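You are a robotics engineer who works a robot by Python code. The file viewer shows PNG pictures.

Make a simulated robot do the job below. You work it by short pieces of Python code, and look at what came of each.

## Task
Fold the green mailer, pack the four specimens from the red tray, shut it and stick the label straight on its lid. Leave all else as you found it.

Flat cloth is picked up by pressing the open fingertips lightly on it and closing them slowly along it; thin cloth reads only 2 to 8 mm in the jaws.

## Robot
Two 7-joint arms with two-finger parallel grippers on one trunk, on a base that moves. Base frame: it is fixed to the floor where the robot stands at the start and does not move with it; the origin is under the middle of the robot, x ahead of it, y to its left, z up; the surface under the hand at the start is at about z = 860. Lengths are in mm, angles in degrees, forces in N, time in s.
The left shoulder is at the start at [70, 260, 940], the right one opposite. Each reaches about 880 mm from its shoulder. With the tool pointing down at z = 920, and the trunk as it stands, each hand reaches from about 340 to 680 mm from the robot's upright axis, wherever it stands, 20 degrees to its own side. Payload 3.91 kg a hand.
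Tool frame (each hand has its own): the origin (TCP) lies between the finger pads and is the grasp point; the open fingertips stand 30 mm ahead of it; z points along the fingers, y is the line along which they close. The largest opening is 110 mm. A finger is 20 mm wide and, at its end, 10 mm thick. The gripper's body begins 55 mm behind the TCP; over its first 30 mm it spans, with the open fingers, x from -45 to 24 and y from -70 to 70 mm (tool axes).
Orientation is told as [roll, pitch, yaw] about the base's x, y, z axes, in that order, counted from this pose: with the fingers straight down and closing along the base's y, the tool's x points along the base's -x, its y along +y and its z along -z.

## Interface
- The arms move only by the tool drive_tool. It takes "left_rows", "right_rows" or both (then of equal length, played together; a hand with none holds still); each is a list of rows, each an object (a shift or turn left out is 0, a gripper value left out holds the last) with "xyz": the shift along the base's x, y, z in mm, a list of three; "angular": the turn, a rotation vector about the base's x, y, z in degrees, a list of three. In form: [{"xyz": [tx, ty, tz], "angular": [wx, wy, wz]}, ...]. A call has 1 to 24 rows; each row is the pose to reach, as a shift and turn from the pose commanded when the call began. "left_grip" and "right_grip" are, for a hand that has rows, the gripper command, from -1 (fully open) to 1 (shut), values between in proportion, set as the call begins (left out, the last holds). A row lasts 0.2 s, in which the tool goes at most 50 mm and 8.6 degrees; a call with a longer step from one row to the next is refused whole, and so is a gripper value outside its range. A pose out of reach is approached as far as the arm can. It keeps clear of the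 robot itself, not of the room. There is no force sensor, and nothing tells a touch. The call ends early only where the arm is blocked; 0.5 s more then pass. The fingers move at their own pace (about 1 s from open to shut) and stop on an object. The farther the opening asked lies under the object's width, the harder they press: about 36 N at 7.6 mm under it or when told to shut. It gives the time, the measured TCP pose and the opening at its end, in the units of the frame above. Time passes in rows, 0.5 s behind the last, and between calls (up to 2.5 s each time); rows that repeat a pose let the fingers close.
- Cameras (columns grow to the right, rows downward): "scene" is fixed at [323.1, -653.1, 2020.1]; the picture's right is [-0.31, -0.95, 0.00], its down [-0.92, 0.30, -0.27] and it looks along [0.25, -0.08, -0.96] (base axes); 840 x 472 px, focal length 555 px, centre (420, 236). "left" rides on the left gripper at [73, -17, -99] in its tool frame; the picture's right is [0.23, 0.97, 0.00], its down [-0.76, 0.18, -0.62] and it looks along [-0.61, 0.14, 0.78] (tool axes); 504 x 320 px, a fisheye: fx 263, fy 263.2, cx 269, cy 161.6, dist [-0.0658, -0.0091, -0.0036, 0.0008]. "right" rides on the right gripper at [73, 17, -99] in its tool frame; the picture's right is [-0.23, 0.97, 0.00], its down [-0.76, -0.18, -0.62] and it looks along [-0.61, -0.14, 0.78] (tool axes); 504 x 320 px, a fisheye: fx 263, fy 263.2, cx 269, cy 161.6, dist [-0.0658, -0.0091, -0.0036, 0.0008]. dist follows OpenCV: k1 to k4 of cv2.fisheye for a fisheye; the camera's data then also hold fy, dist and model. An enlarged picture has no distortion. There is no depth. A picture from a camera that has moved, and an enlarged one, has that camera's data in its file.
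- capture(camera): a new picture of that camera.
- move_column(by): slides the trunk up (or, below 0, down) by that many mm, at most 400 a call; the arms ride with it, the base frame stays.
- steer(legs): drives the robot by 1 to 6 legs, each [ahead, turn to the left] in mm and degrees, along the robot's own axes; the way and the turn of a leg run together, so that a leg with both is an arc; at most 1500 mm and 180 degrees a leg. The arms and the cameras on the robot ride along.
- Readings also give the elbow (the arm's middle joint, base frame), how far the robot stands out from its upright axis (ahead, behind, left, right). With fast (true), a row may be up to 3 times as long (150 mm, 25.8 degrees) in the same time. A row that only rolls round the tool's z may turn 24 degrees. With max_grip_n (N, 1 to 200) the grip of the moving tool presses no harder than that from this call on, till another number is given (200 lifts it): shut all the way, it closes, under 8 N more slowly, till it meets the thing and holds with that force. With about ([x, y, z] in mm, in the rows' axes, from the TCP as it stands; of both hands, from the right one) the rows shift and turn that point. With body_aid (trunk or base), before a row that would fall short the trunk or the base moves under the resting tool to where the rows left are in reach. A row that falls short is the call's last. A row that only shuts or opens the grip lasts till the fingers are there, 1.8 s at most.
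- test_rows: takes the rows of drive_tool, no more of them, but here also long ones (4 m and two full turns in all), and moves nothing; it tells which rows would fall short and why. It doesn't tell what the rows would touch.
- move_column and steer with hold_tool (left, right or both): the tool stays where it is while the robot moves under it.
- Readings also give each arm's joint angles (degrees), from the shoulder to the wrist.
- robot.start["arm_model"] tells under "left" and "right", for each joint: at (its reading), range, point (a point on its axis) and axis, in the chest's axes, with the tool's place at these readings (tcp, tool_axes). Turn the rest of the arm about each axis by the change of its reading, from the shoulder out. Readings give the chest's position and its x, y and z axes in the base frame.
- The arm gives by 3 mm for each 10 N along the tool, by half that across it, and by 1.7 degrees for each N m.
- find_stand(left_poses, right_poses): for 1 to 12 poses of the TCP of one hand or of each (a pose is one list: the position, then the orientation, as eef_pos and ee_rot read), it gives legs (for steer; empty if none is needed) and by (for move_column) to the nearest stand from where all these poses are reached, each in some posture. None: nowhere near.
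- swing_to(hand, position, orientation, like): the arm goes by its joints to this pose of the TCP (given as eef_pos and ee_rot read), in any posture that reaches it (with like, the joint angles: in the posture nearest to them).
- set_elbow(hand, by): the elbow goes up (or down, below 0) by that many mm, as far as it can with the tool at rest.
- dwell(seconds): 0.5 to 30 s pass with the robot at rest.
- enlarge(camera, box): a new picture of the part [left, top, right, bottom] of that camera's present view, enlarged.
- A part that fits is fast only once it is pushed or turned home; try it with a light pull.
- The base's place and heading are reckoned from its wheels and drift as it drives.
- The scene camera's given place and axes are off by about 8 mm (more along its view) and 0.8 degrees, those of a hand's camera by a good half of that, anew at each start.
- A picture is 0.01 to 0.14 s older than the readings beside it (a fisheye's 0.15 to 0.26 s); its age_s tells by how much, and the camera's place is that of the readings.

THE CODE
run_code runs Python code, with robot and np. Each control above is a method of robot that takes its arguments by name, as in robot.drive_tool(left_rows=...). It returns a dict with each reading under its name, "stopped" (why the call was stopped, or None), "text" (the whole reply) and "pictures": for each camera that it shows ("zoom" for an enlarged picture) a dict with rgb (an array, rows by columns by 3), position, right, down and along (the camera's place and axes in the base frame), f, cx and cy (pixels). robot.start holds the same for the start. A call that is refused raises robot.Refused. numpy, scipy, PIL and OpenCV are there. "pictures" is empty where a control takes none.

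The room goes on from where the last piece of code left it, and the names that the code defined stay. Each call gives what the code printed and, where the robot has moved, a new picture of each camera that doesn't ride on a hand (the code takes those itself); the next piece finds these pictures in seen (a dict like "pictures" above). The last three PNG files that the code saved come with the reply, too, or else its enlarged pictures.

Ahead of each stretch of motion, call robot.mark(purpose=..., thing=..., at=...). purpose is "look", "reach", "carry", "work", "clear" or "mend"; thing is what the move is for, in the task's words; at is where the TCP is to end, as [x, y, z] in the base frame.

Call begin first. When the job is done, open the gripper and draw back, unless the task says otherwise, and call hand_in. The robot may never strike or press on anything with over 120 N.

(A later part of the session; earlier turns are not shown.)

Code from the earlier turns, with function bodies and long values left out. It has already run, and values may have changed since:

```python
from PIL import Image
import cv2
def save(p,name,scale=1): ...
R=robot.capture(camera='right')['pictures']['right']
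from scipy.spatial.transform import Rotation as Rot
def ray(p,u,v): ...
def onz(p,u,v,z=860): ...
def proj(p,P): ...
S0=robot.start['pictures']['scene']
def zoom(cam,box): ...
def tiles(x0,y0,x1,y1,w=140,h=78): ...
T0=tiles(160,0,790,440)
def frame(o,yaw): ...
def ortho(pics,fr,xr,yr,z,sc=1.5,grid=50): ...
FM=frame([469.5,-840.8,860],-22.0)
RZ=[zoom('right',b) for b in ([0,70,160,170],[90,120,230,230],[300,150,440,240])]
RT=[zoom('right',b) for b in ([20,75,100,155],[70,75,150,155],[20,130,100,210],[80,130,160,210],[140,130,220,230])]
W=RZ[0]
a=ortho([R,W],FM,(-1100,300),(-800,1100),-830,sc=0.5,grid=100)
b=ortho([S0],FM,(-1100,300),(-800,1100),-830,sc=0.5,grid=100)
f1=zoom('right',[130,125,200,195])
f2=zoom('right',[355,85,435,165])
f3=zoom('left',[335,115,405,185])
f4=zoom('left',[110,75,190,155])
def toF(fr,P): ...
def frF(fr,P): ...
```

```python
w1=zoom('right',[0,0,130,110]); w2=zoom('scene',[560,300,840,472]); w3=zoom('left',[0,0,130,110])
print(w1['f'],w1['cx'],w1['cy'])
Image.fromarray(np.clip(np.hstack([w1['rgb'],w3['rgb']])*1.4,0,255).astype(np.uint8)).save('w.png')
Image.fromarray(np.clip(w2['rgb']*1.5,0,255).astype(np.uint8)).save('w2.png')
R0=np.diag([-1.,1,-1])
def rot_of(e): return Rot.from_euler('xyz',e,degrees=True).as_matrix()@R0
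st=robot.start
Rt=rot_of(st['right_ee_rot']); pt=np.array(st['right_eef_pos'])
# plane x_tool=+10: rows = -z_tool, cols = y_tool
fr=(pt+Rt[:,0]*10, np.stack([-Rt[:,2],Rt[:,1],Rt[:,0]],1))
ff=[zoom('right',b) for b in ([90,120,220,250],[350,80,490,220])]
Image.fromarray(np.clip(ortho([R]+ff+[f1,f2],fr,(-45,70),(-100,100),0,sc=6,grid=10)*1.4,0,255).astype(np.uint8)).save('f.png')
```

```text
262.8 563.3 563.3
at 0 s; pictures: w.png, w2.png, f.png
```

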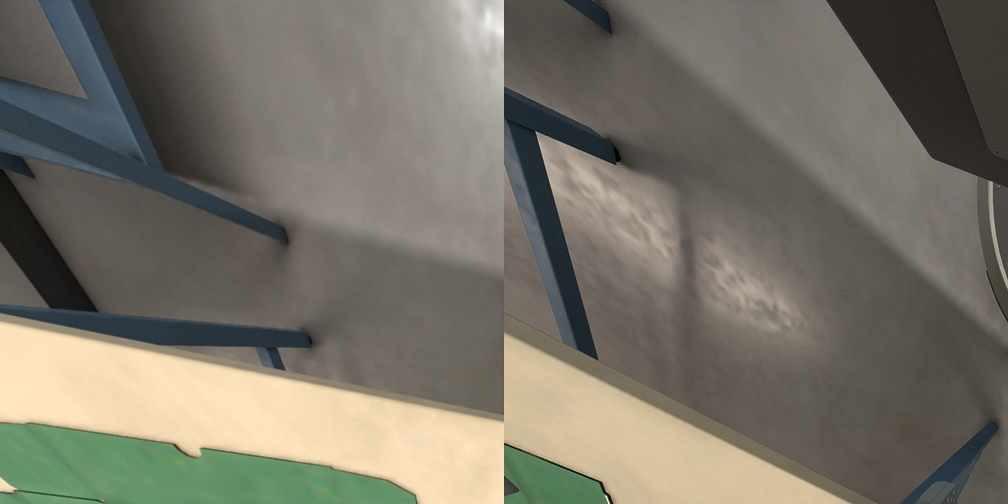

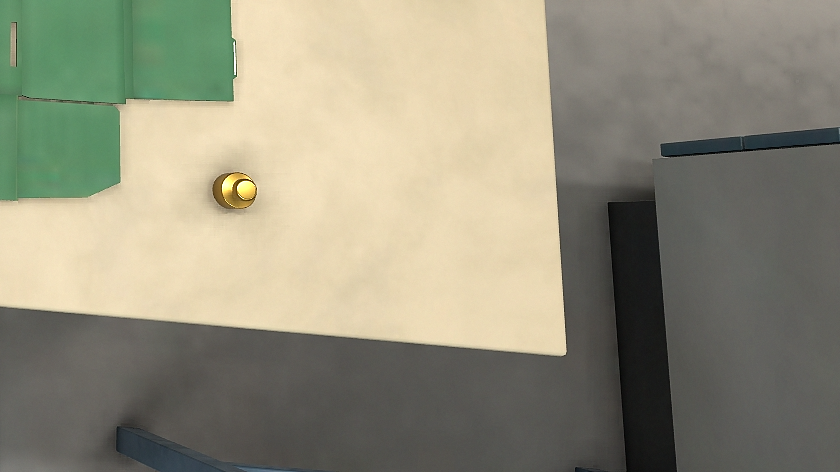

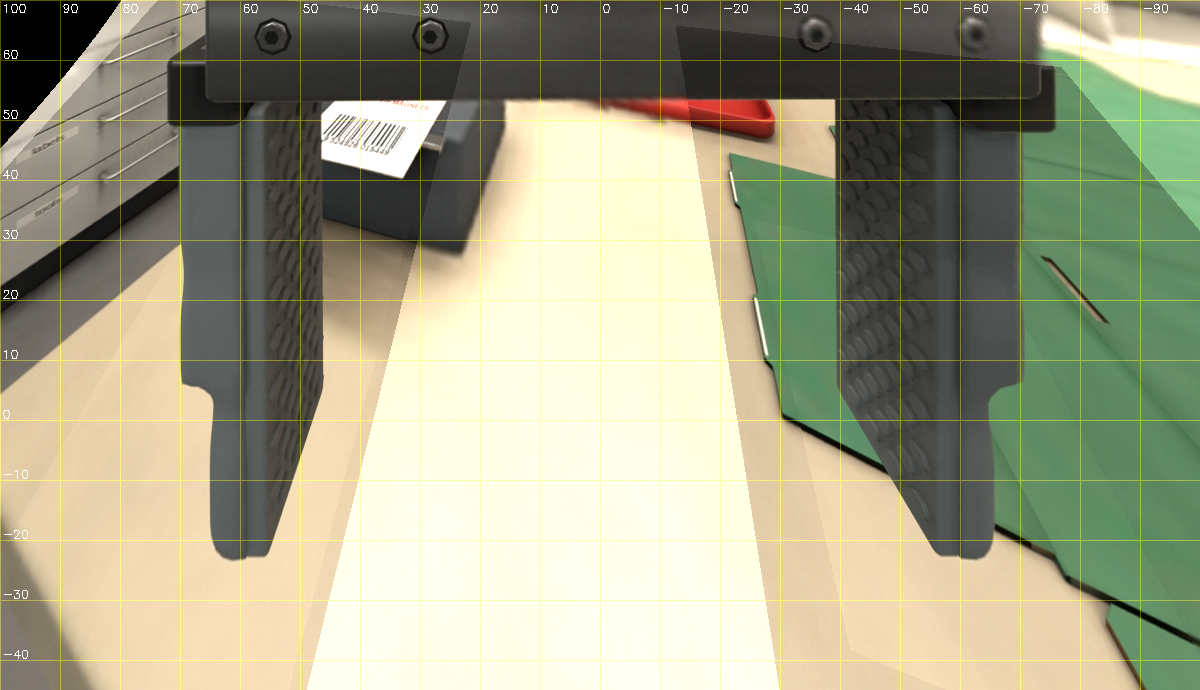

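```python
from scipy.optimize import least_squares
AM=robot.start['arm_model']
def rotv(a,deg):
    a=np.asarray(a,float); a=a/np.linalg.norm(a); t=np.radians(deg)
    K=np.array([[0,-a[2],a[1]],[a[2],0,-a[0]],[-a[1],a[0],0]])
    return np.eye(3)+np.sin(t)*K+(1-np.cos(t))*K@K
def fk(h,q):
    m=AM[h]; Rm=np.eye(3); t=np.zeros(3); pts=[];axs=[]
    for i in range(7):
        p=np.array(m['point'][i]); a=np.array(m['axis'][i])
        pts.append(Rm@p+t); axs.append(Rm@a)
        Ri=rotv(a,q[i]-m['at'][i]); t=t+Rm@(p-Ri@p); Rm=Rm@Ri
    return Rm@np.array(m['tcp'])+t, Rm@np.array(m['tool_axes']).T, np.array(pts), np.array(axs)
def ik(h,p,Rt,q0,iters=80,center=0.0):
    lim=np.array(AM[h]['range']); q=np.array(q0,float); mid=lim.mean(1); half=(lim[:,1]-lim[:,0])/2
    for it in range(iters):
        P,Rm,pts,axs=fk(h,q)
        e=np.r_[(p-P),Rot.from_matrix(Rt@Rm.T).as_rotvec()*200]
        J=np.vstack([np.cross(axs,P-pts).T,axs.T*200])
        Ji=J.T@np.linalg.inv(J@J.T+np.eye(6)*25)
        dq=np.degrees(Ji@e)
        if center and it<iters-8:
            u=(q-mid)/half; dq+=(np.eye(7)-Ji@J)@(-center*u**5*30)
        elif np.linalg.norm(e)<0.3: break
        dq*=min(1,20/np.abs(dq).max()); q=np.clip(q+dq,lim[:,0],lim[:,1])
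    P,Rm,pts,axs=fk(h,q); e=np.r_[(p-P),Rot.from_matrix(Rt@Rm.T).as_rotvec()*200]
    return q,np.linalg.norm(e),np.minimum(q-lim[:,0],lim[:,1]-q).min(),pts
for h in ('left','right'):
    P,Rm,pts,axs=fk(h,[0,0,0,2,0,0,0]); print(h,P.round(),Rm.round(2),pts.round(),axs.round(2),sep='\n')
rng=np.random.default_rng(0)
def sols(h,p,Rt,n=14):
    lim=np.array(AM[h]['range']); out=[]
    for i in range(n):
        q,e,mg,pts=ik(h,p,Rt,rng.uniform(lim[:,0],lim[:,1]),60,0.5)
        if e<2 and not any(np.abs(q-o[0]).max()<20 for o in out): out.append((q,mg,pts[3]))
    return sorted(out,key=lambda o:-o[1])
for dz in (0,150,300):
  for yaw in (0,90,-90):
    for p in ([450,-100,890-940-dz],):
        print('trunk',dz,'yaw',yaw,p)
        for q,mg,el in sols('right',np.array(p,float),rot_of([0,0,yaw])): print('   ',q.round(),round(mg),el.round())
```

```text
left
[  87.  260. -879.]
[[-1.    0.    0.03]
 [ 0.    1.   -0.  ]
 [-0.03 -0.   -1.  ]]
[[  70.  188.    0.]
 [  70.  260.   -0.]
 [  70.  260. -114.]
 [ 101.  260. -378.]
 [  78.  260. -611.]
 [  81.  260. -689.]
 [  83.  260. -744.]]
[[ 0.   -1.    0.  ]
 [ 1.    0.    0.  ]
 [-0.    0.    1.  ]
 [ 0.   -1.    0.  ]
 [ 1.   -0.    0.03]
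 [ 0.   -1.    0.  ]
 [-0.03  0.    1.  ]]
right
[  88. -260. -879.]
[[-1.   -0.    0.04]
 [-0.    1.   -0.  ]
 [-0.04 -0.   -1.  ]]
[[  70. -188.    0.]
 [  70. -260.    0.]
 [  70. -260. -113.]
 [ 101. -260. -378.]
 [  78. -260. -611.]
 [  81. -260. -689.]
 [  83. -260. -744.]]
[[ 0.   -1.    0.  ]
 [-1.   -0.   -0.  ]
 [ 0.   -0.   -1.  ]
 [ 0.   -1.    0.  ]
 [-1.   -0.   -0.04]
 [ 0.   -1.    0.  ]
 [ 0.04 -0.   -1.  ]]
trunk 0 yaw 0 [450, -100, -50]
    [ 139.   12. -118.  111.  -58.   40. -172.] 0 [ 326. -315.  275.]
trunk 0 yaw 90 [450, -100, -50]
    [ 135.   14. -110.  110.  -67.   38.   96.] 17 [ 344. -325.  255.]
trunk 0 yaw -90 [450, -100, -50]
    [ 135.   14. -111.  110.  -66.   38.  -84.] 18 [ 343. -325.  256.]
trunk 150 yaw 0 [450, -100, -200]
    [ 118.   12. -117.  116.  -60.   16. -169.] 3 [ 407. -314.  167.]
trunk 150 yaw 90 [450, -100, -200]
    [ 115.   14. -112.  116.  -65.   16.  101.] 19 [ 413. -321.  150.]
trunk 150 yaw -90 [450, -100, -200]
    [ 115.   14. -112.  116.  -65.   16.  -79.] 19 [ 413. -321.  151.]
trunk 300 yaw 0 [450, -100, -350]
trunk 300 yaw 90 [450, -100, -350]
    [  94.   12. -114.  108.  -67.   -4.   94.] 17 [ 446. -314.   11.]
trunk 300 yaw -90 [450, -100, -350]
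    [  94.   12. -115.  108.  -66.   -4.  -86.] 18 [ 446. -313.   13.]
at 0 s; pictures: none, as the robot has not moved
```

```python
def allsols(h,p,Rt,n=60,sep=14):
    lim=np.array(AM[h]['range']); out=[]
    for i in range(n):
        q,e,mg,pts=ik(h,p,Rt,rng.uniform(lim[:,0],lim[:,1]),40,0)
        if e<1 and not any(np.abs(q-o[0]).max()<sep for o in out): out.append((q,mg,pts[3]))
    return sorted(out,key=lambda o:o[2][2])
import time; t=time.time()
for dz in (0,200,400):
  for p in ([500,-150,890-940-dz],):
        print('trunk',dz,p)
        for q,mg,el in allsols('right',np.array(p,float),rot_of([0,0,90]),120): print('   ',q.round(),round(mg),el.round())
print(time.time()-t)
```

```text
trunk 0 [500, -150, -50]
    [ 126.   20. -103.  100.  -84.   33.   78.] 0 [ 372. -358.  208.]
    [ 138.   16. -124.  103.  -62.   40.   84.] 22 [ 333. -337.  263.]
    [ 149.    6. -147.  105.  -31.   46.   94.] 0 [ 287. -282.  310.]
trunk 200 [500, -150, -250]
    [ 97.  22. -97. 104. -84.   5.  82.] 0 [ 430. -374.   39.]
    [ 115.   15. -128.  108.  -54.   14.   89.] 19 [ 414. -336.  140.]
    [ 124.    6. -147.  109.  -31.   18.   95.] 0 [ 397. -281.  192.]
trunk 400 [500, -150, -450]
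    [  18.   -3.  -17.   95.    6. -113.  -79.] 2 [ 214. -232. -350.]
    [  18.  -13.    5.   93.  -37. -114.  -56.] 1 [ 213. -174. -341.]
    [  22.    4.  -33.   93.   38. -115.  -96.] 0 [ 238. -268. -340.]
    [ 68.  20. -90.  85. -80. -20.  64.] 4 [ 409. -360. -139.]
    [  81.   17. -115.   89.  -62.   -8.   72.] 22 [ 433. -344.  -71.]
    [  90.   11. -135.   92.  -45.   -1.   81.] 12 [ 446. -308.  -19.]
10.092801809310913
at 0 s; pictures: none, as the robot has not moved
```

```python
def ori(yaw=0,pitch=0,roll=0):
    # yaw first, then lean: pitch>0 = fingers point toward +X ; roll>0 = fingers point toward +Y
    return rotv([1,0,0],roll)@rotv([0,1,0],-pitch)@rotv([0,0,1],yaw)@R0
UP={'right':np.array([120,15,-120,100,-60,20,100.]),'left':np.array([120,15,-120,100,-60,20,-100.])}
DN={'right':np.array([30,5,-10,75,0,-100,0.]),'left':np.array([30,5,-10,75,0,-100,0.])}
def rmap(h,q0,dz,Rt,z=890,xs=range(750,250,-50),ys=range(100,-401,-100)):
    for x in xs:
        s='%4d '%x
        for y in ys:
            q,e,mg,pts=ik(h,np.array([x,y,z-940-dz],float),Rt,q0,40,0.6)
            s+=('  %3d(%4d)'%(mg,q[6]) if e<2 else '     -     ')
        print(s)
for name,q0,dz,Rt in (('up yaw0 dz150',UP['right']+[0,0,0,0,0,0,60],150,ori(0)),('up yaw0 dz300',UP['right']+[0,0,0,0,0,0,60],300,ori(0)),('up yaw0 p20 dz300',UP['right']+[0,0,0,0,0,0,60],300,ori(0,20)),('up yaw90 dz150',UP['right'],150,ori(90)),('up yaw90 dz300',UP['right'],300,ori(90)),('dn yaw0 dz480',DN['right'],480,ori(0)),('dn yaw0 p25 dz480',DN['right'],480,ori(0,25))):
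    print(name); rmap('right',q0,dz,Rt)
fr=(pt+Rt_[:,0]*24, np.stack([-Rt_[:,2],Rt_[:,1],Rt_[:,0]],1)) if (Rt_:=rot_of(st['right_ee_rot'])) is not None else None
Image.fromarray(np.clip(ortho([W],fr,(0,170),(-130,130),0,sc=4,grid=10)*1.6,0,255).astype(np.uint8)).save('f.png')
```

```text
up yaw0 dz150
 750      -          -          -          -          -          -     
 700      -          -          -         6( 128)    5( 118)     -     
 650      -         2( 148)    6( 141)    7( 137)    7( 128)    6( 113)
 600      -         5( 154)    8( 155)    9( 150)    8( 139)    7( 125)
 550     0( 161)    3( 168)    4( 167)   10( 160)    9( 149)    7( 133)
 500      -          -          -         1( 170)    9( 157)    6( 140)
 450      -          -          -          -         6( 165)    5( 147)
 400      -          -          -          -          -         3( 153)
 350      -          -          -          -          -         2( 159)
 300      -          -          -          -          -          -     
up yaw0 dz300
 750      -          -          -          -          -          -     
 700      -          -          -         4( 132)    6( 122)     -     
 650      -         0( 153)    7( 131)    9( 130)   10( 121)   10( 107)
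 600      -         5( 144)    8( 148)   10( 143)   11( 134)   11( 120)
 550      -         6( 160)    9( 160)   11( 154)   11( 143)   12( 128)
 500     3( 166)     -         0( 171)    7( 164)   12( 151)   11( 135)
 450      -          -          -          -        12( 159)   11( 141)
 400      -          -          -          -         4( 167)   10( 146)
 350      -          -          -          -          -        10( 150)
 300      -          -          -          -          -         5( 155)
up yaw0 p20 dz300
 750      -          -        12( 129)   19( 106)   21( 101)   21(  94)
 700      -        11( 109)   12( 124)   15( 124)   18( 117)   21( 105)
 650     2(  99)    7( 136)   10( 143)   13( 138)   17( 128)   20( 114)
 600     5( 134)    5( 157)    9( 158)   12( 150)   16( 137)   20( 122)
 550     1( 163)     -         0( 171)    9( 162)   15( 146)   19( 128)
 500      -          -          -          -        14( 155)   19( 134)
 450      -          -          -          -         7( 164)   18( 138)
 400      -          -          -          -          -        12( 142)
 350      -          -          -          -          -         4( 144)
 300      -          -          -          -          -          -     
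up yaw90 dz150
 750      -          -          -          -          -          -     
 700      -          -          -         4(  42)    4(  31)     -     
 650      -         3(  66)   12(  56)   11(  50)   10(  40)    7(  24)
 600      -        13(  71)   14(  69)   13(  62)   11(  50)    8(  35)
 550     0(  80)   16(  83)   16(  80)   14(  72)   11(  59)    8(  43)
 500     5(  92)   18(  94)   17(  90)   15(  81)   11(  67)    7(  50)
 450     7( 102)   19( 104)   18( 100)   15(  90)   11(  76)    6(  57)
 400     7( 113)   20( 114)   17( 111)   10( 101)    9(  84)    4(  63)
 350     6( 123)   20( 125)    7( 122)    0( 112)     -         1(  69)
 300     3( 133)   13( 137)     -          -          -          -     
up yaw90 dz300
 750      -          -          -          -          -          -     
 700      -          -          -         3(  45)    6(  34)     -     
 650      -         0(  68)   13(  48)   13(  44)   13(  34)   12(  19)
 600      -        12(  62)   15(  62)   15(  56)   14(  45)   13(  31)
 550      -        15(  76)   16(  74)   16(  66)   15(  54)   13(  39)
 500     4(  83)   16(  87)   17(  84)   16(  75)   14(  62)   13(  45)
 450     5(  95)   16(  97)   17(  94)   16(  84)   14(  69)   12(  51)
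 400     5( 105)   17( 108)   17( 104)   15(  93)   13(  77)   11(  56)
 350     3( 115)   16( 118)   16( 115)    8( 104)    8(  85)   10(  60)
 300     0( 125)   12( 130)    7( 128)     -          -         5(  65)
dn yaw0 dz480
 750      -          -          -          -          -          -     
 700      -          -          -          -          -          -     
 650      -          -         9(  16)   20(  15)   26(   3)   20( -10)
 600      -         6(  42)   14(  24)   19(   9)   25(  -1)   27(  -8)
 550      -         8(  35)   14(  15)   19(   3)   19(  -5)   21( -13)
 500     1(  55)    9(  27)   17(  12)   15(   1)   15(  -9)   17( -18)
 450     3(  46)   12(  26)   14(  14)   13(   1)   13( -12)   14( -23)
 400     6(  42)   14(  29)   12(  17)   11(   2)   11( -14)   12( -28)
 350     9(  44)   13(  34)   11(  22)   11(   5)   11( -16)   11( -34)
 300    12(  50)   12(  42)   12(  29)   13(   8)   13( -17)   11( -40)
dn yaw0 p25 dz480
 750      -          -          -          -          -          -     
 700      -          -        17(  37)   24(  23)   28(   9)   33(  -5)
 650      -        13(  53)   21(  36)   26(  23)   28(  11)   31(  -1)
 600     3(  67)   17(  49)   24(  34)   27(  22)   28(  12)   29(   0)
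 550     9(  64)   20(  46)   27(  32)   28(  21)   27(  12)   26(   0)
 500    12(  60)   23(  44)   30(  32)   30(  20)   25(  13)   22(   0)
 450    15(  59)   28(  48)   35(  37)   34(  21)   24(  14)   16(  -1)
 400    17(  64)   29(  59)   32(  50)   32(  25)   25(  23)    7( -11)
 350    19(  75)   25(  76)   29(  70)   26(  29)   26(  35)     -     
 300    20(  87)   21(  93)   26(  97)   23(  42)   21(  31)     -
at 0 s; pictures: f.png
```

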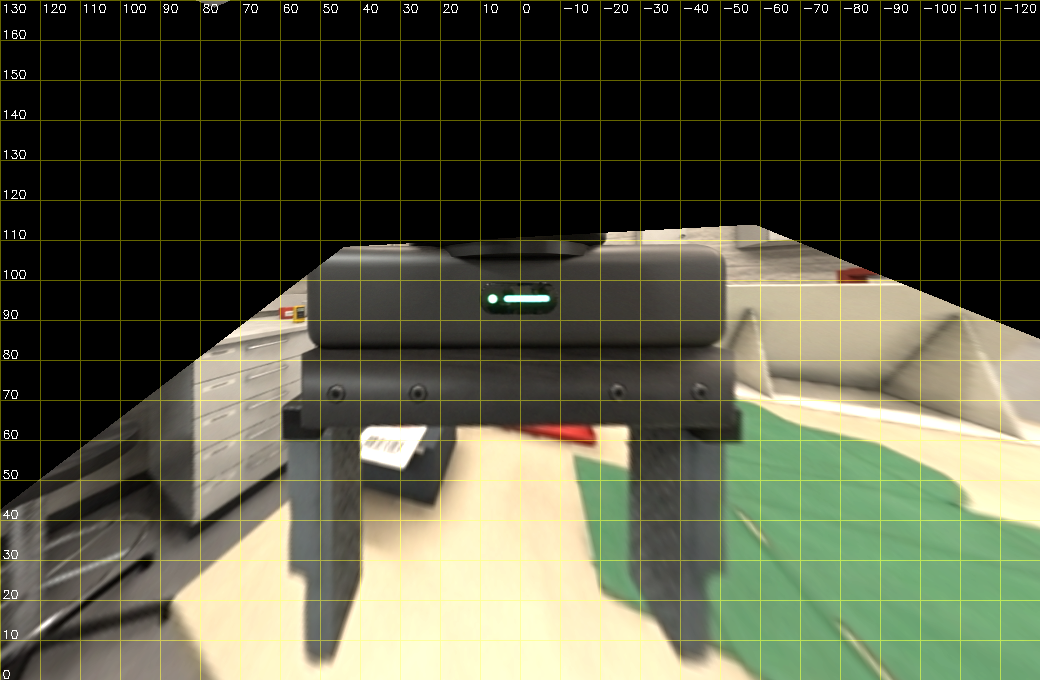

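```python
STAND=frF(FM,[-470,15,-860]); print(STAND)
robot.mark(purpose='reach',thing='green mailer',at=[float(v) for v in frF(FM,[0,90,150])])
r=robot.move_column(by=400); r=robot.move_column(by=80); print(r['text'])
last=r
Lp=robot.capture(camera='left')['pictures']['left']; Rp=robot.capture(camera='right')['pictures']['right']
w=zoom('right',[0,70,160,170])
save(Rp,'r.png',2); save(w,'w.png',2)
for h,p,y in (('left',[470,85,1040-1420],-90),('right',[360,-100,1040-1420],90)):
    print(h,ik(h,np.array(p,float),ori(y),DN[h],60,0.6)[:3])
```

```text
[  39.34268725 -650.82714328    0.        ]
time: 6.7
left_eef_pos: [317.2, -8.2, 1567.8]
left_ee_rot: [0.0, 0.0, 0.2]
left_width: 110.0
left_joint angles: [162.3, 0.1, -102.0, 92.7, -70.3, 71.6, -171.9]
left_elbow: [188.3, 230.4, 1779.4]
right_eef_pos: [400.1, -451.9, 1511.1]
right_ee_rot: [0.1, -0.2, -0.1]
right_width: 110.1
right_joint angles: [-8.5, 146.6, 19.7, 97.0, -83.7, 55.6, 115.5]
right_elbow: [148.2, -459.5, 1731.5]
trunk travel left (down, up): [-930.0, 10.0]
robot x, y, heading: [1.0, -4.4, -0.1]
stands out: [451.0, 284.0, 323.0, 539.0]
chest position: [0.5, -0.5, 1419.1]
chest axes: [[1.0, 0.0, -0.0003], [0.0, 1.0, 0.0001], [0.0003, -0.0001, 1.0]]
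left (array([  21.90296831,   -3.98877022,  -29.74037006,  104.06330593,
         12.70716189, -115.        ,  -71.23468791]), np.float64(51.870461952359655), np.float64(0.0))
right (array([  12.65670221,    4.42369907,  -40.54643781,  125.36304798,
         16.86455565, -115.        ,  -63.03194835]), np.float64(89.09014417923254), np.float64(0.0))
at 7 s; pictures: scene, r.png, w.png
```

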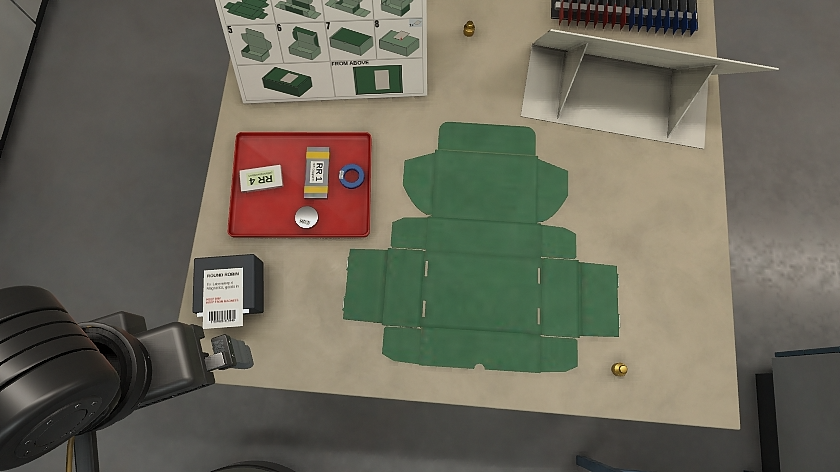

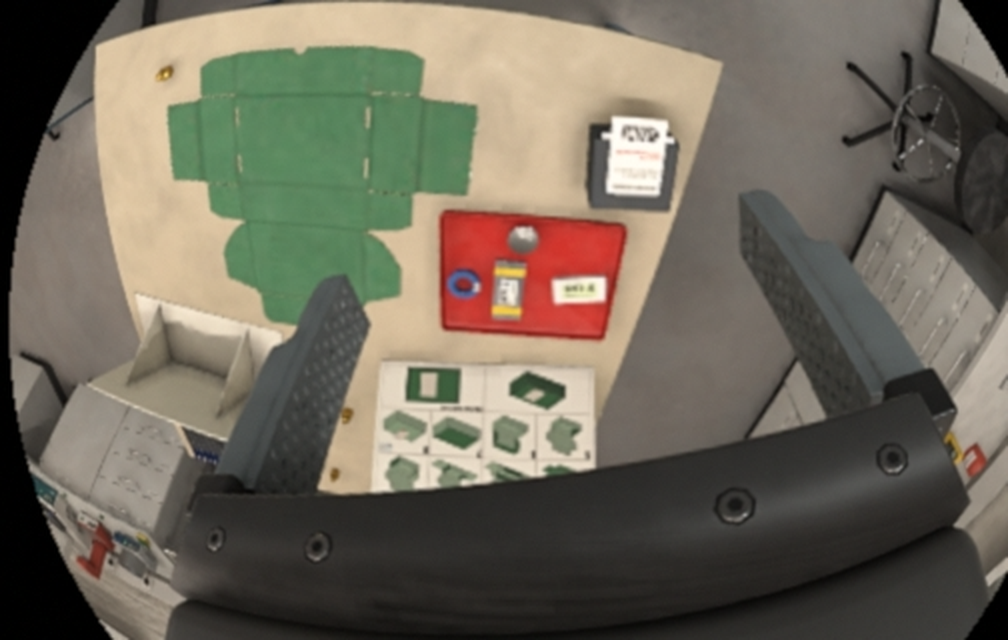

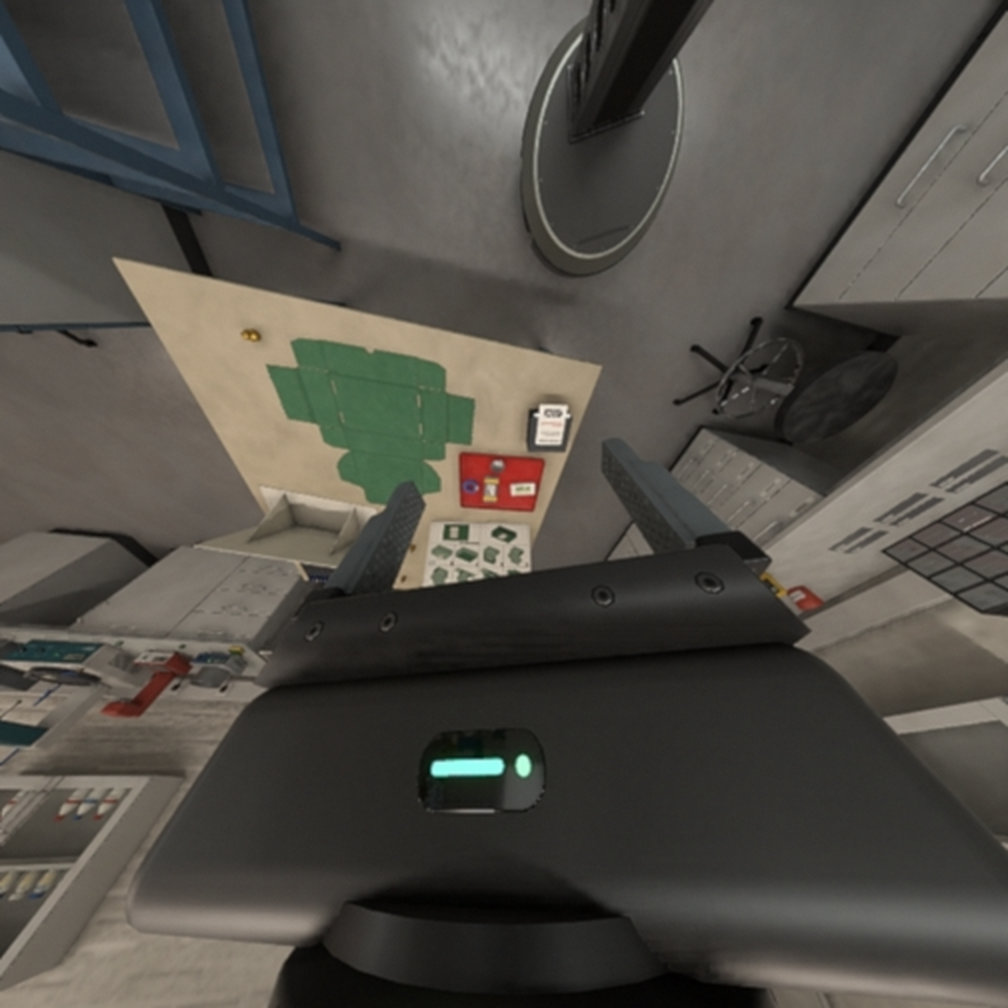

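```python
def minpitch(h,p,yaw=0):
    q=DN[h].copy(); q[6]=-yaw
    for pit in range(0,50,5):
        q2,e,mg,pts=ik(h,np.array([p[0],p[1],p[2]-1420],float),ori(yaw,pit),q,30,0.6)
        if e<1.5 and mg>2: return pit,pts[3],q2
    return None,None,None
for y in (-50,-200):
    print('y',y)
    for z in (1150,1070,1010,970,930,890):
        print(z,[minpitch('right',[x,y,z])[0] for x in range(330,760,50)])
print(minpitch('right',[380,-50,890]),minpitch('right',[470,-50,890]),minpitch('right',[420,-50,950]))
c=zoom('right',[180,175,310,255]); Image.fromarray(c['rgb'][::-1,::-1]).resize((1008,1008),Image.LANCZOS).save('c.png')
```

```text
y -50
1150 [None, None, None, 45, 35, 30, 20, 0, 5]
1070 [None, 40, 30, 25, 20, 10, 0, 0, 10]
1010 [20, 20, 15, 10, 5, 0, 0, 0, 15]
970 [10, 5, 5, 0, 0, 0, 0, 5, 20]
930 [0, 0, 0, 0, 0, 0, 0, 10, 30]
890 [0, 0, 0, 0, 0, 0, 0, 15, 45]
y -200
1150 [None, None, None, 40, 35, 30, 25, 15, 0]
1070 [None, 25, 25, 25, 20, 15, 5, 0, 0]
1010 [15, 15, 15, 15, 10, 5, 0, 0, 5]
970 [5, 10, 5, 5, 0, 0, 0, 0, 10]
930 [0, 0, 0, 0, 0, 0, 0, 0, 15]
890 [0, 0, 0, 0, 0, 0, 0, 5, 25]
(0, array([ 131.37909625, -232.07455448, -373.53686252]), array([   5.70066555,   -1.28967334,  -39.12500838,   96.57219293,
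         12.55662078, -102.08843201,   26.7914515 ])) (0, array([ 196.40002014, -195.80220365, -352.09560063]), array([ 15.64045624,  -7.43575151, -29.96379482,  80.66713539,
        11.11911863, -98.02911484,  19.75008627])) (0, array([ 176.14924691, -221.77119071, -362.41081966]), array([  12.61228178,   -2.94279029,  -37.72878633,   99.14210855,
         14.84267136, -111.58038986,   23.66159379]))
at 7 s; pictures: c.png
```

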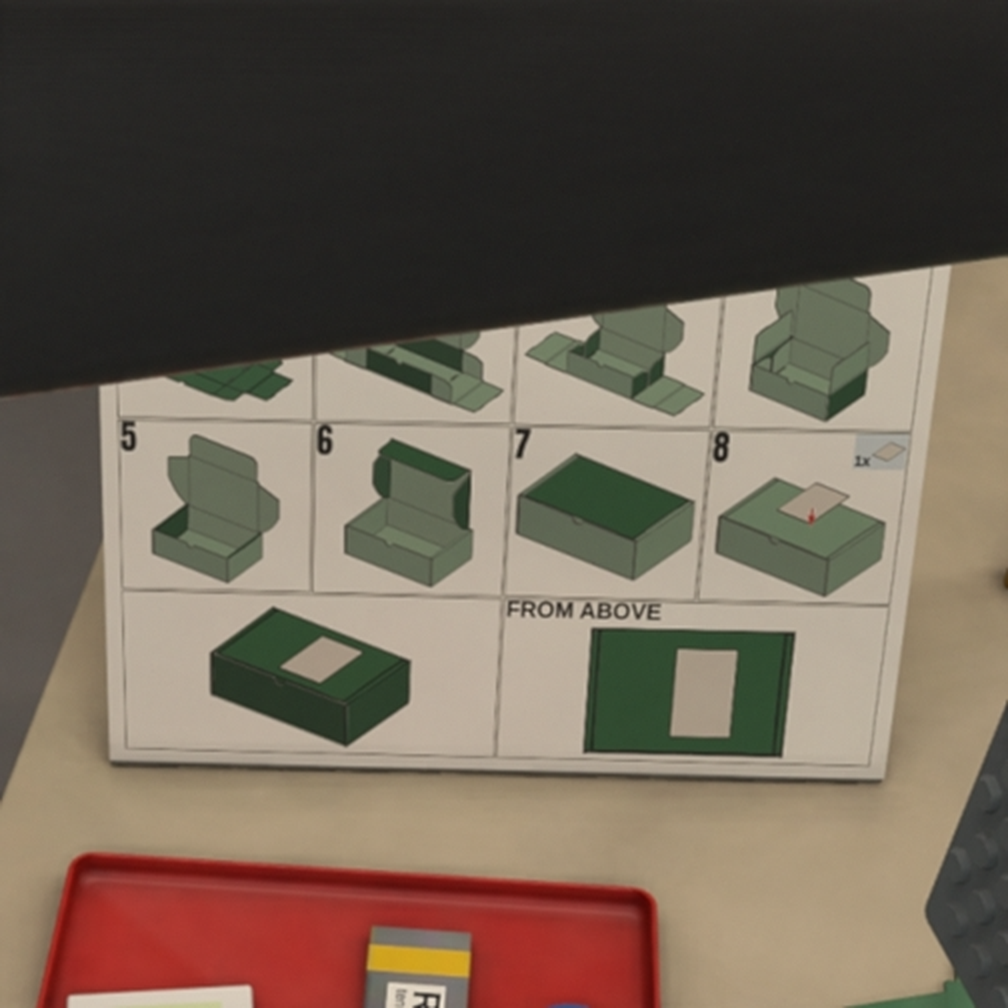

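```python
FEAT={'s1':(42.5,122),'s2':(-43,121.5),'s3':(43,-118),'s4':(-43,-118),'notch':(-154,1),'il_b':(75,289.5),'il_f':(-77,288.5),'ir_b':(75.5,-283.5),'ir_f':(-74.5,-284),
 'efl':(-145,195),'efr':(-143,-192),'ebl':(143,196),'ebr':(143,-191),'dl':(287,187),'dr':(287,-180.5),'tl':(382,107),'tr':(382,-100),'gl':(162,128),'gr':(162,-122),'jl':(-83,205),'jr':(-82,-202),'kl':(82,206),'kr':(82,-201)}
def green(im):
    f=im.astype(np.float32); g=(f[...,1]-f[...,0])/(f.sum(-1)+10); return np.clip((g-0.0)/0.12,0,1)
SC=4
def patch(pics,fr,c,hw,z=0): return ortho(pics,fr,(c[0]-hw,c[0]+hw),(c[1]-hw,c[1]+hw),z,sc=SC,grid=0)
TEMPL={k:green(patch(T0,FM,c,22 if k[0]=='s' else 15)) for k,c in FEAT.items()}
def match(pics,fr,k,search=12,z=0,c=None):
    c=FEAT[k] if c is None else c; t=TEMPL[k]; hw=t.shape[0]/SC/2
    im=patch(pics,fr,c,hw+search,z); g=green(im)
    res=cv2.matchTemplate(g,t,cv2.TM_CCOEFF_NORMED); _,mx,_,(j,i)=cv2.minMaxLoc(res)
    if not(0<i<res.shape[0]-1 and 0<j<res.shape[1]-1): return None,0
    di=0.5*(res[i-1,j]-res[i+1,j])/(res[i-1,j]-2*res[i,j]+res[i+1,j]); dj=0.5*(res[i,j-1]-res[i,j+1])/(res[i,j-1]-2*res[i,j]+res[i,j+1])
    return np.array([c[0]+search-(i+di)/SC,c[1]+search-(j+dj)/SC,z]),mx
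def axes(p):
    M=np.stack([p['right'],p['down'],p['along']],1); U,_,V=np.linalg.svd(M); return U@V
def camdir(p,P):
    d=(P-p['position'])@axes(p); return d/np.linalg.norm(d)
def zoom_at(cam,p,P,half):
    u,v=proj(p,P); Wd,H=(840,472) if cam=='scene' else (504,320)
    if not(3<u<Wd-3 and 3<v<H-3): return None
    u0=int(np.clip(u-half,0,Wd-2*half)); v0=int(np.clip(v-half,0,H-2*half))
    return zoom(cam,[u0,v0,u0+2*half,v0+2*half])
OBS=[]  # (camera, stand, position, axes, feature, direction in camera)
for k,c in FEAT.items(): OBS.append(('scene',0,S0['position'],axes(S0),k,camdir(S0,frF(FM,[*c,0]))))
for k,c in FEAT.items():
    P,mx=match([R]+RT,FM,k,45)
    if mx>0.85: OBS.append(('right',0,R['position'],axes(R),k,camdir(R,frF(FM,P))))
    s=f'{k} R0 {mx:.2f} {None if P is None else (P[:2]-c).round(1)}'
    for cam,p in (('right',Rp),('left',Lp)):
        z=zoom_at(cam,p,frF(FM,[*c,0]),28)
        if z is None: continue
        P,mx=match([z],FM,k,45)
        if mx>0.85: OBS.append((cam,0,p['position'],axes(p),k,camdir(p,frF(FM,P))))
        s+=f' | {cam} {mx:.2f} {None if P is None else (P[:2]-c).round(1)}'
    print(s)
def gridim(z,step=50,gain=1.5):
    im=np.clip(z['rgb']*gain,0,255).astype(np.uint8).copy(); ov=im.copy()
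    for x in range(0,im.shape[1],step): cv2.line(ov,(x,0),(x,im.shape[0]),(255,255,0),1); cv2.putText(ov,str(x),(x+2,10),0,0.35,(255,255,255),1)
    for y in range(0,im.shape[0],step): cv2.line(ov,(0,y),(im.shape[1],y),(255,255,0),1); cv2.putText(ov,str(y),(2,y+10),0,0.35,(255,255,255),1)
    return cv2.addWeighted(im,0.65,ov,0.35,0)
Image.fromarray(np.vstack([np.hstack([gridim(f1),gridim(f2)]),np.hstack([gridim(f3),gridim(f4)])])).resize((1512,1512),Image.LANCZOS).save('f.png')
```

```text
s1 R0 0.72 [  7.7 -28. ] | right 0.98 [ -2.1 -22.6] | left 0.95 [ 11.8 -32.6]
s2 R0 0.97 [  5.7 -26.7] | right 0.99 [ -2.8 -21.7] | left 0.95 [ 10.9 -31.2]
s3 R0 0.91 [ 10.4 -41. ] | right 0.97 [ -3.5 -26. ] | left 0.90 [ 12.7 -36.5]
s4 R0 0.91 [  4.8 -39.5] | right 0.97 [ -4.7 -25.2] | left 0.91 [ 11.2 -35.1]
notch R0 0.98 [  0.7 -30.8] | right 1.00 [-26.6  25.5] | left 1.00 [-28.   38.8]
il_b R0 1.00 [ 10.5 -21.9] | right 1.00 [ -1.2 -22.4] | left 0.99 [ 12.1 -31.8]
il_f R0 1.00 [-18.1 -43. ] | right 1.00 [ -1.8 -20.8] | left 0.99 [ 10.8 -29.7]
ir_b R0 0.00 None | right 0.99 [ -4.7 -29.5] | left 0.98 [ 12.6 -41.6]
ir_f R0 1.00 [-31.2 -17.8] | right 1.00 [-19.6 -44.6] | left 1.00 [ -6.7 -27. ]
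efl R0 1.00 [  2.5 -22.4] | right 1.00 [ -2.8 -20.3] | left 1.00 [-18. -42.]
efr R0 0.86 [ 9.  -2.2] | right 1.00 [-36.   24.8] | left 1.00 [-16.6 -17.7]
ebl R0 0.00 None | right 1.00 [ -1.6 -23.6] | left 0.99 [ 13.  -33.9]
ebr R0 0.00 None | right 0.99 [ -3.4 -28.5] | left 0.97 [ 13.4 -40. ]
dl R0 0.00 None | right 1.00 [ -1.1 -25.4] | left 0.99 [ 14.7 -36.3]
dr R0 0.00 None | right 0.99 [ -1.4 -29.5] | left 0.97 [ 16.3 -42. ]
tl R0 0.41 [-41.9  32.7] | right 0.73 [ 15.5 -21.3] | left 0.99 [ 16.7 -38.3]
tr R0 0.97 [ 24.2 -44. ] | right 1.00 [33. -3.] | left 0.96 [ 17.  -41.4]
gl R0 0.35 [ -9.2 -28.2] | right 0.99 [ -1.5 -24.4] | left 0.95 [ 13.8 -34.4]
gr R0 0.90 [ 13.2 -41.3] | right 0.99 [ -2.8 -27. ] | left 0.90 [ 14.1 -36.4]
jl R0 0.94 [  4.4 -22.9] | right 0.99 [ -2.4 -20.9] | left 0.95 [ 11.  -29.9]
jr R0 0.77 [-39.7   2. ] | right 1.00 [-17.6 -44.1] | left 0.95 [ 10.7 -36. ]
kl R0 0.63 [ 8.3 20.2] | right 0.99 [ -1.5 -23. ] | left 0.95 [ 12.1 -33.1]
kr R0 0.00 None | right 0.98 [ -4.  -27.5] | left 0.94 [ 12.1 -38.6]
at 7 s; pictures: f.png
```

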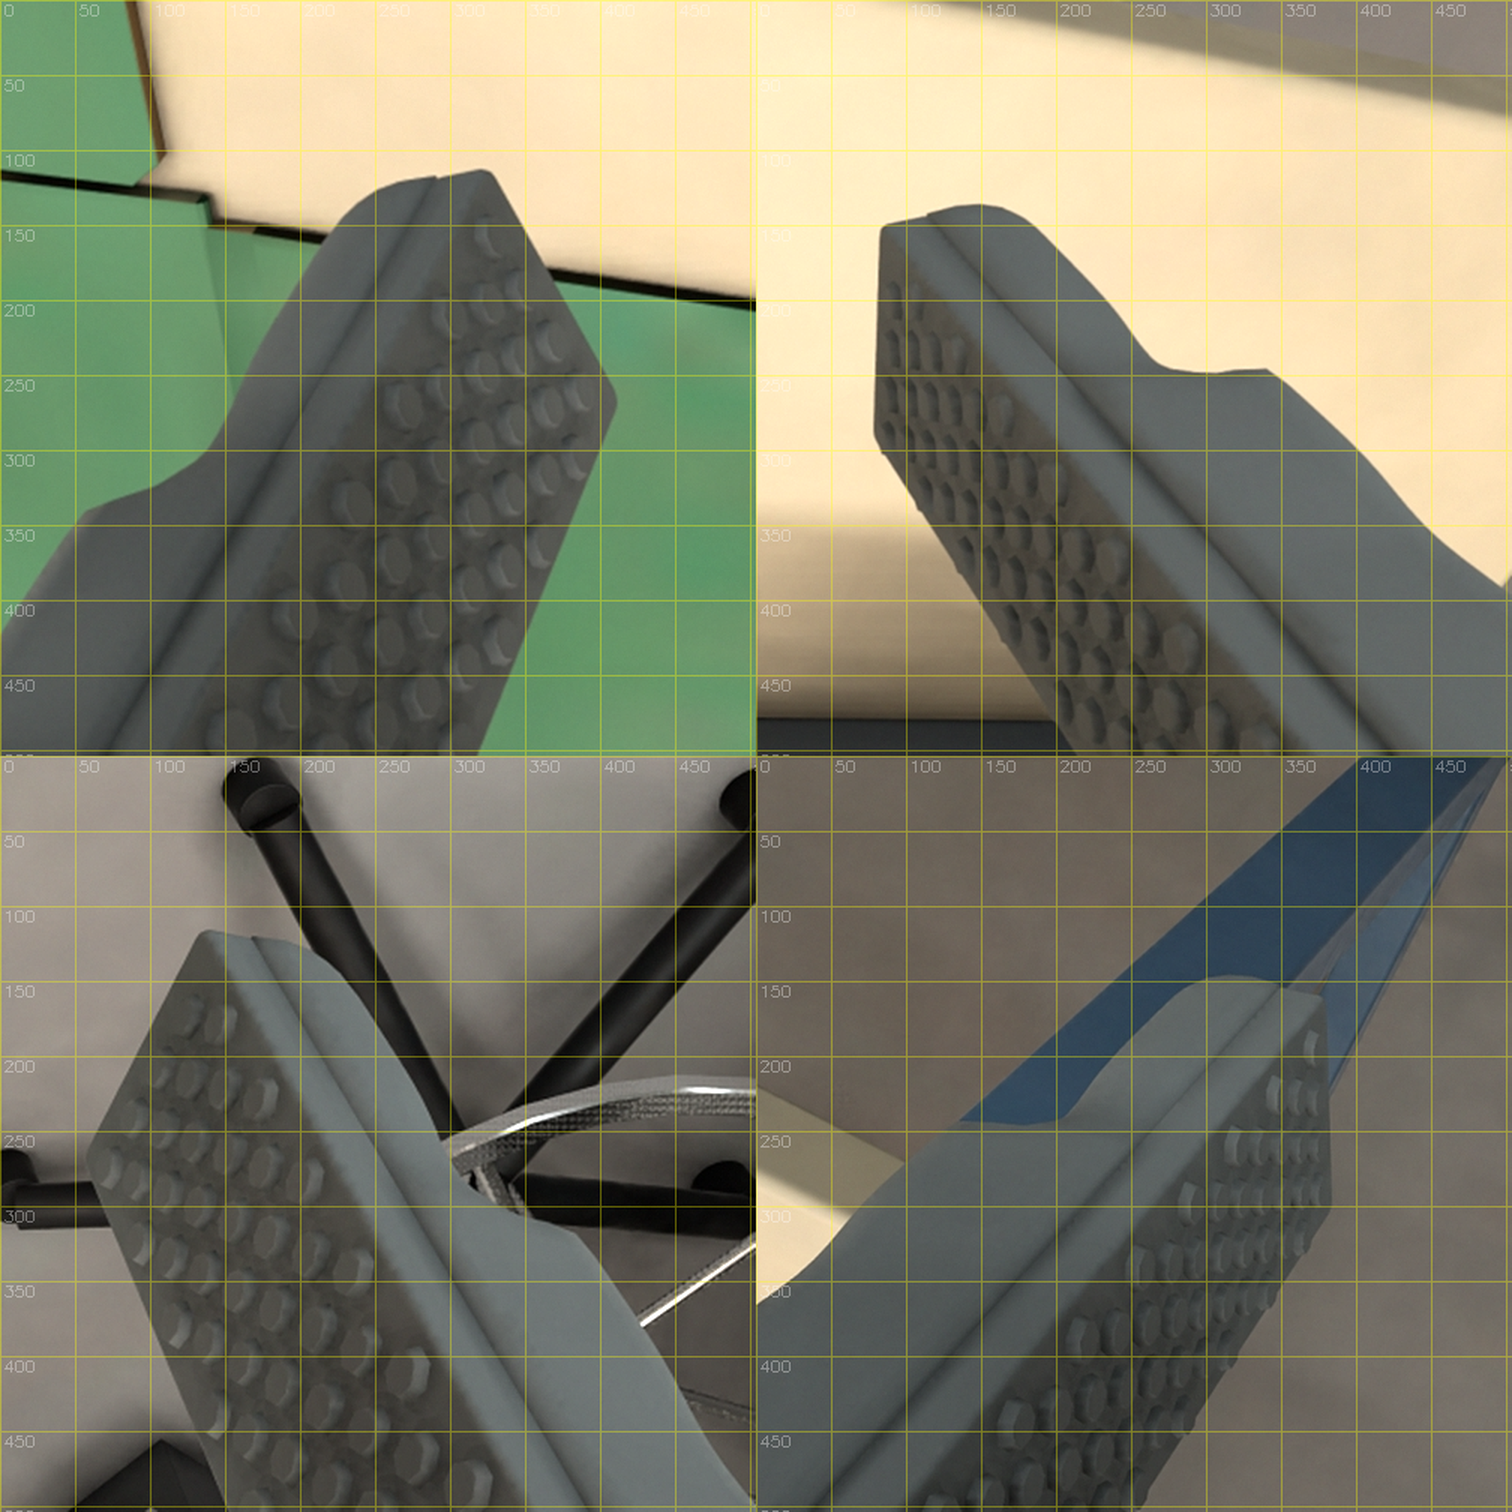

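```python
def pixdir(p,u,v):
    d=np.array([(u+.5-p['cx'])/p['f'],(v+.5-p['cy'])/p['f'],1.]); return d/np.linalg.norm(d)
# finger features, in the nominal camera frame
FING=[]
for cam,z,s,near,far,edge in (('right',f1,-1,(326,111),(412,265),(318,503)),('right',f2,1,(82,150),(77,292),(212,502)),('left',f3,1,(135,114),(56,270),(148,503)),('left',f4,-1,(377,158),(384,300),(240,503))):
    Rt=rot_of(st[cam+'_ee_rot']); pt=np.array(st[cam+'_eef_pos'])
    Mc=Rt.T@axes(z); pc=Rt.T@(z['position']-pt)
    print(cam,pc.round(1))
    FING.append((cam,Mc,pc,s,pixdir(z,*near),pixdir(z,*far),pixdir(z,*edge)))
bad0={'il_f','ir_f','efr','tr','gr','s3'}
O2=[]
for o in OBS:
    cam,stn,pos,M,k,d=o
    if cam!='scene':
        dw=M@d; P=toF(FM,pos+dw*(860-pos[2])/dw[2])[:2]-FEAT[k]
        ref=(np.array([5,-28]) if pos[2]<1200 else np.array([-2.5,-24])) if cam=='right' else np.array([13,-36])
        if np.abs(P-ref).max()>(14 if pos[2]<1200 else 7): continue
    O2.append(o)
OBS=O2; print(len(OBS))
KEYS=list(FEAT); CAMS=['scene','left','right']
NST=1
def unpack(x):
    C={c:(x[6*i:6*i+3],x[6*i+3:6*i+6]) for i,c in enumerate(CAMS)}
    zt=x[18]; tip=x[19:22]; pts=x[22:22+2*len(KEYS)].reshape(-1,2); stn=np.vstack([np.zeros(3),x[22+2*len(KEYS):].reshape(-1,3)])
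    return C,zt,tip,pts,stn
def resid(x):
    C,zt,tip,pts,stn=unpack(x); out=[]
    RC={c:Rot.from_rotvec(np.radians(C[c][1])).as_matrix() for c in CAMS}
    for cam,s,pos,M,k,d in OBS:
        P=frF(FM,[*pts[KEYS.index(k)],zt-860])
        if s: P=rotv([0,0,1],stn[s][2])@(P-FM[0])+FM[0]+[stn[s][0],stn[s][1],0]
        v=(P-(pos+M@C[cam][0]))@(M@RC[cam]); n=np.linalg.norm(v)
        out+=list((v/n-d)*n/(0.25 if cam=='scene' else 0.3+n*0.0008))
    for cam,Mc,pc,s,dn,df,de in FING:
        o=pc+Mc@C[cam][0]; M=Mc@RC[cam]
        for X,d in ((tip[0],dn),(-tip[0],df)):
            v=(np.array([X,s*tip[1],tip[2]])-o)@M; n=np.linalg.norm(v); out+=list((v/n-d)*n/0.2)
        v=(np.array([-tip[0],s*tip[1],0])-o)@M; nn=np.cross(v,np.array([0,0,1.])@M); out.append(nn@de/np.linalg.norm(nn)*110/0.25)
    for c in CAMS:
        k=1 if c=='scene' else 0.55
        out+=list(C[c][0]/(k*np.array([8,8,12])))+list(C[c][1]/(k*0.8))
    out+=[(zt-862)/8]+list((tip-[10,55.3,30])/[0.4,0.4,0.5])
    return np.array(out)
x0=np.r_[np.zeros(18),862,10,55.3,30,np.array([FEAT[k] for k in KEYS]).ravel()]
sol=least_squares(resid,x0,loss='soft_l1'); XS=sol.x
def report():
    C,zt,tip,pts,stn=unpack(XS)
    sd=np.sqrt(np.diag(np.linalg.pinv(sol.jac.T@sol.jac)))
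    for i,c in enumerate(CAMS): print(c,C[c][0].round(1),C[c][1].round(2),sd[6*i:6*i+6].round(2))
    print('z',zt,sd[18],'tip',tip.round(2),'stn',stn.round(2),'rms',np.sqrt(np.mean(sol.fun**2)))
    print({k:tuple(map(float,p.round(1))) for k,p in zip(KEYS,pts)})
report()
```

```text
right [ 73.7  15.6 -98.2]
right [ 73.7  15.6 -98.2]
left [ 72.3 -15.7 -98.9]
left [ 72.3 -15.7 -98.9]
67
scene [-2.1 -1.   8.8] [-0.33  0.79  0.14] [5.53 5.64 2.22 0.27 0.28 0.11]
left [1.9 1.5 0.7] [0.33 0.6  0.32] [0.22 0.44 1.13 0.09 0.07 0.07]
right [-0.7 -4.7  6.9] [-0.11  0.39 -0.04] [0.27 0.38 1.08 0.06 0.09 0.08]
z 864.2055958916756 1.1837750585212434 tip [ 9.66 55.34 29.96] stn [[0. 0. 0.]] rms 0.35088646560463327
{'s1': (37.1, 107.8), 's2': (-47.3, 107.8), 's3': (36.9, -130.1), 's4': (-48.3, -129.7), 'notch': (-157.7, -10.9), 'il_b': (69.7, 272.8), 'il_f': (-80.2, 272.8), 'ir_b': (68.5, -295.0), 'ir_f': (-80.3, -294.9), 'efl': (-147.8, 181.1), 'efr': (-147.9, -202.8), 'ebl': (136.5, 180.2), 'ebr': (135.6, -203.2), 'dl': (278.3, 170.4), 'dr': (278.1, -193.4), 'tl': (371.8, 90.9), 'tr': (371.9, -113.9), 'gl': (155.1, 113.0), 'gr': (154.6, -134.6), 'jl': (-86.5, 190.5), 'jr': (-87.4, -213.1), 'kl': (76.3, 190.4), 'kr': (75.2, -212.8)}
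at 7 s; pictures: none, as the robot has not moved
```

```python
def eul(Rm): return [float(v) for v in Rot.from_matrix(Rm@R0.T).as_euler('xyz',degrees=True)]
def fl(v): return [float(round(x,2)) for x in v]
READY={'left':([485,75,1010],ori(-90,15)),'right':([385,-95,1010],ori(90,22))}
for h in ('right','left'):
    p,Rt=READY[h]; q0=DN[h].copy(); q0[6]=90 if h=='left' else -90
    q,e,mg,pts=ik(h,np.array(p,float)-[0,0,1419],Rt,q0,60,0.6); print(h,q.round(),e,mg,pts[3])
    robot.mark(purpose='reach',thing='green mailer',at=fl(p))
    try:
        r=robot.swing_to(hand=h,position=fl(p),orientation=eul(Rt),like=fl(q)); last=r; print(r['text'])
    except robot.Refused as ex: print('refused',ex)
```

```text
right [  12.   15.  -52.  125.    4. -107.  -41.] 0.03806065454601414 7.882729650622451 [ 164.5258964  -336.81733986 -359.49442503]
time: 11.7
left_eef_pos: [316.2, -8.4, 1568.3]
left_ee_rot: [0.0, 0.0, 0.2]
left_width: 110.0
left_joint angles: [162.4, 0.0, -102.1, 92.6, -70.5, 71.7, -172.1]
left_elbow: [191.7, 231.6, 1777.9]
right_eef_pos: [384.8, -95.8, 1011.9]
right_ee_rot: [-22.1, 0.1, 89.9]
right_width: 110.1
right_joint angles: [11.4, 15.1, -51.1, 125.4, 2.8, -107.0, -40.1]
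right_elbow: [164.2, -333.2, 1055.5]
trunk travel left (down, up): [-930.0, 10.0]
robot x, y, heading: [1.0, -4.4, -0.1]
stands out: [457.0, 284.0, 323.0, 413.0]
chest position: [0.2, -0.6, 1419.1]
chest axes: [[1.0, 0.0, 0.0], [0.0, 1.0, 0.0002], [0.0, -0.0002, 1.0]]
left [  18.    1.  -35.  106.    7. -108.  -61.] 0.03479519821764194 7.255931638933788 [ 209.42023511  245.69957163 -352.84068032]
time: 17.6
left_eef_pos: [485.8, 75.5, 1009.3]
left_ee_rot: [15.0, 0.1, -90.1]
left_width: 110.0
left_joint angles: [17.2, -0.2, -33.8, 105.5, 3.4, -107.7, -59.6]
left_elbow: [206.9, 241.3, 1065.8]
right_eef_pos: [385.2, -95.7, 1011.8]
right_ee_rot: [-22.1, 0.1, 89.9]
right_width: 110.1
right_joint angles: [11.4, 15.1, -51.0, 125.4, 2.7, -107.0, -40.1]
right_elbow: [159.8, -336.4, 1061.4]
trunk travel left (down, up): [-930.0, 10.0]
robot x, y, heading: [1.0, -4.4, -0.1]
stands out: [557.0, 284.0, 327.0, 412.0]
chest position: [0.3, -0.3, 1419.1]
chest axes: [[1.0, 0.0, -0.0002], [0.0, 1.0, 0.0], [0.0002, 0.0, 1.0]]
at 18 s; pictures: scene
```

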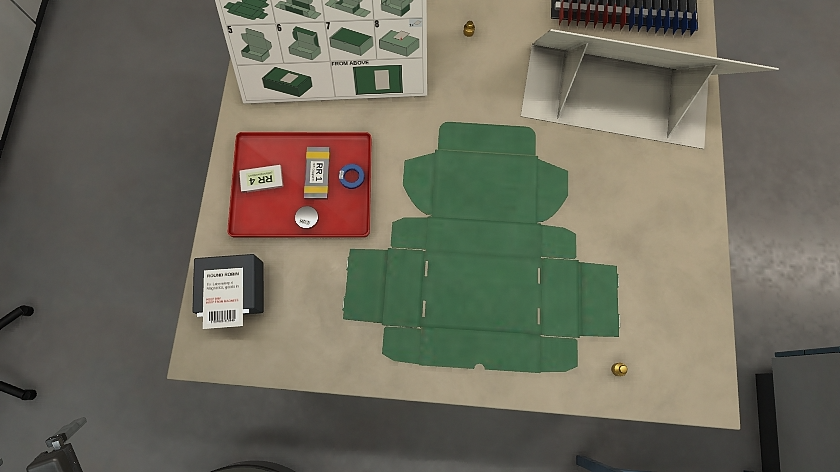

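```python
def cor(p,cam,stand=None):
    C,zt,tip,pts,stn=unpack(XS); M=axes(p); q=dict(p)
    M2=M@Rot.from_rotvec(np.radians(C[cam][1])).as_matrix(); pos=p['position']+M@C[cam][0]
    q.update(position=pos,right=M2[:,0],down=M2[:,1],along=M2[:,2]); return q
Lp2=robot.capture(camera='left')['pictures']['left']; Rp2=robot.capture(camera='right')['pictures']['right']
wl=zoom('left',[0,70,160,170])
Image.fromarray(np.hstack([cv2.resize(Lp2['rgb'],(1008,640)),cv2.resize(wl['rgb'],(640,640))])).save('l.png')
a=ortho([cor(W,'right')],FM,(-1300,0),(-900,300),-570,sc=0.6,grid=100); b=ortho([cor(w,'right')],FM,(-1300,0),(-900,300),-570,sc=0.6,grid=100)
Image.fromarray(np.clip(np.hstack([a,b])*1.4,0,255).astype(np.uint8)).save('o1.png')
```

```text
at 18 s; pictures: l.png, o1.png
```

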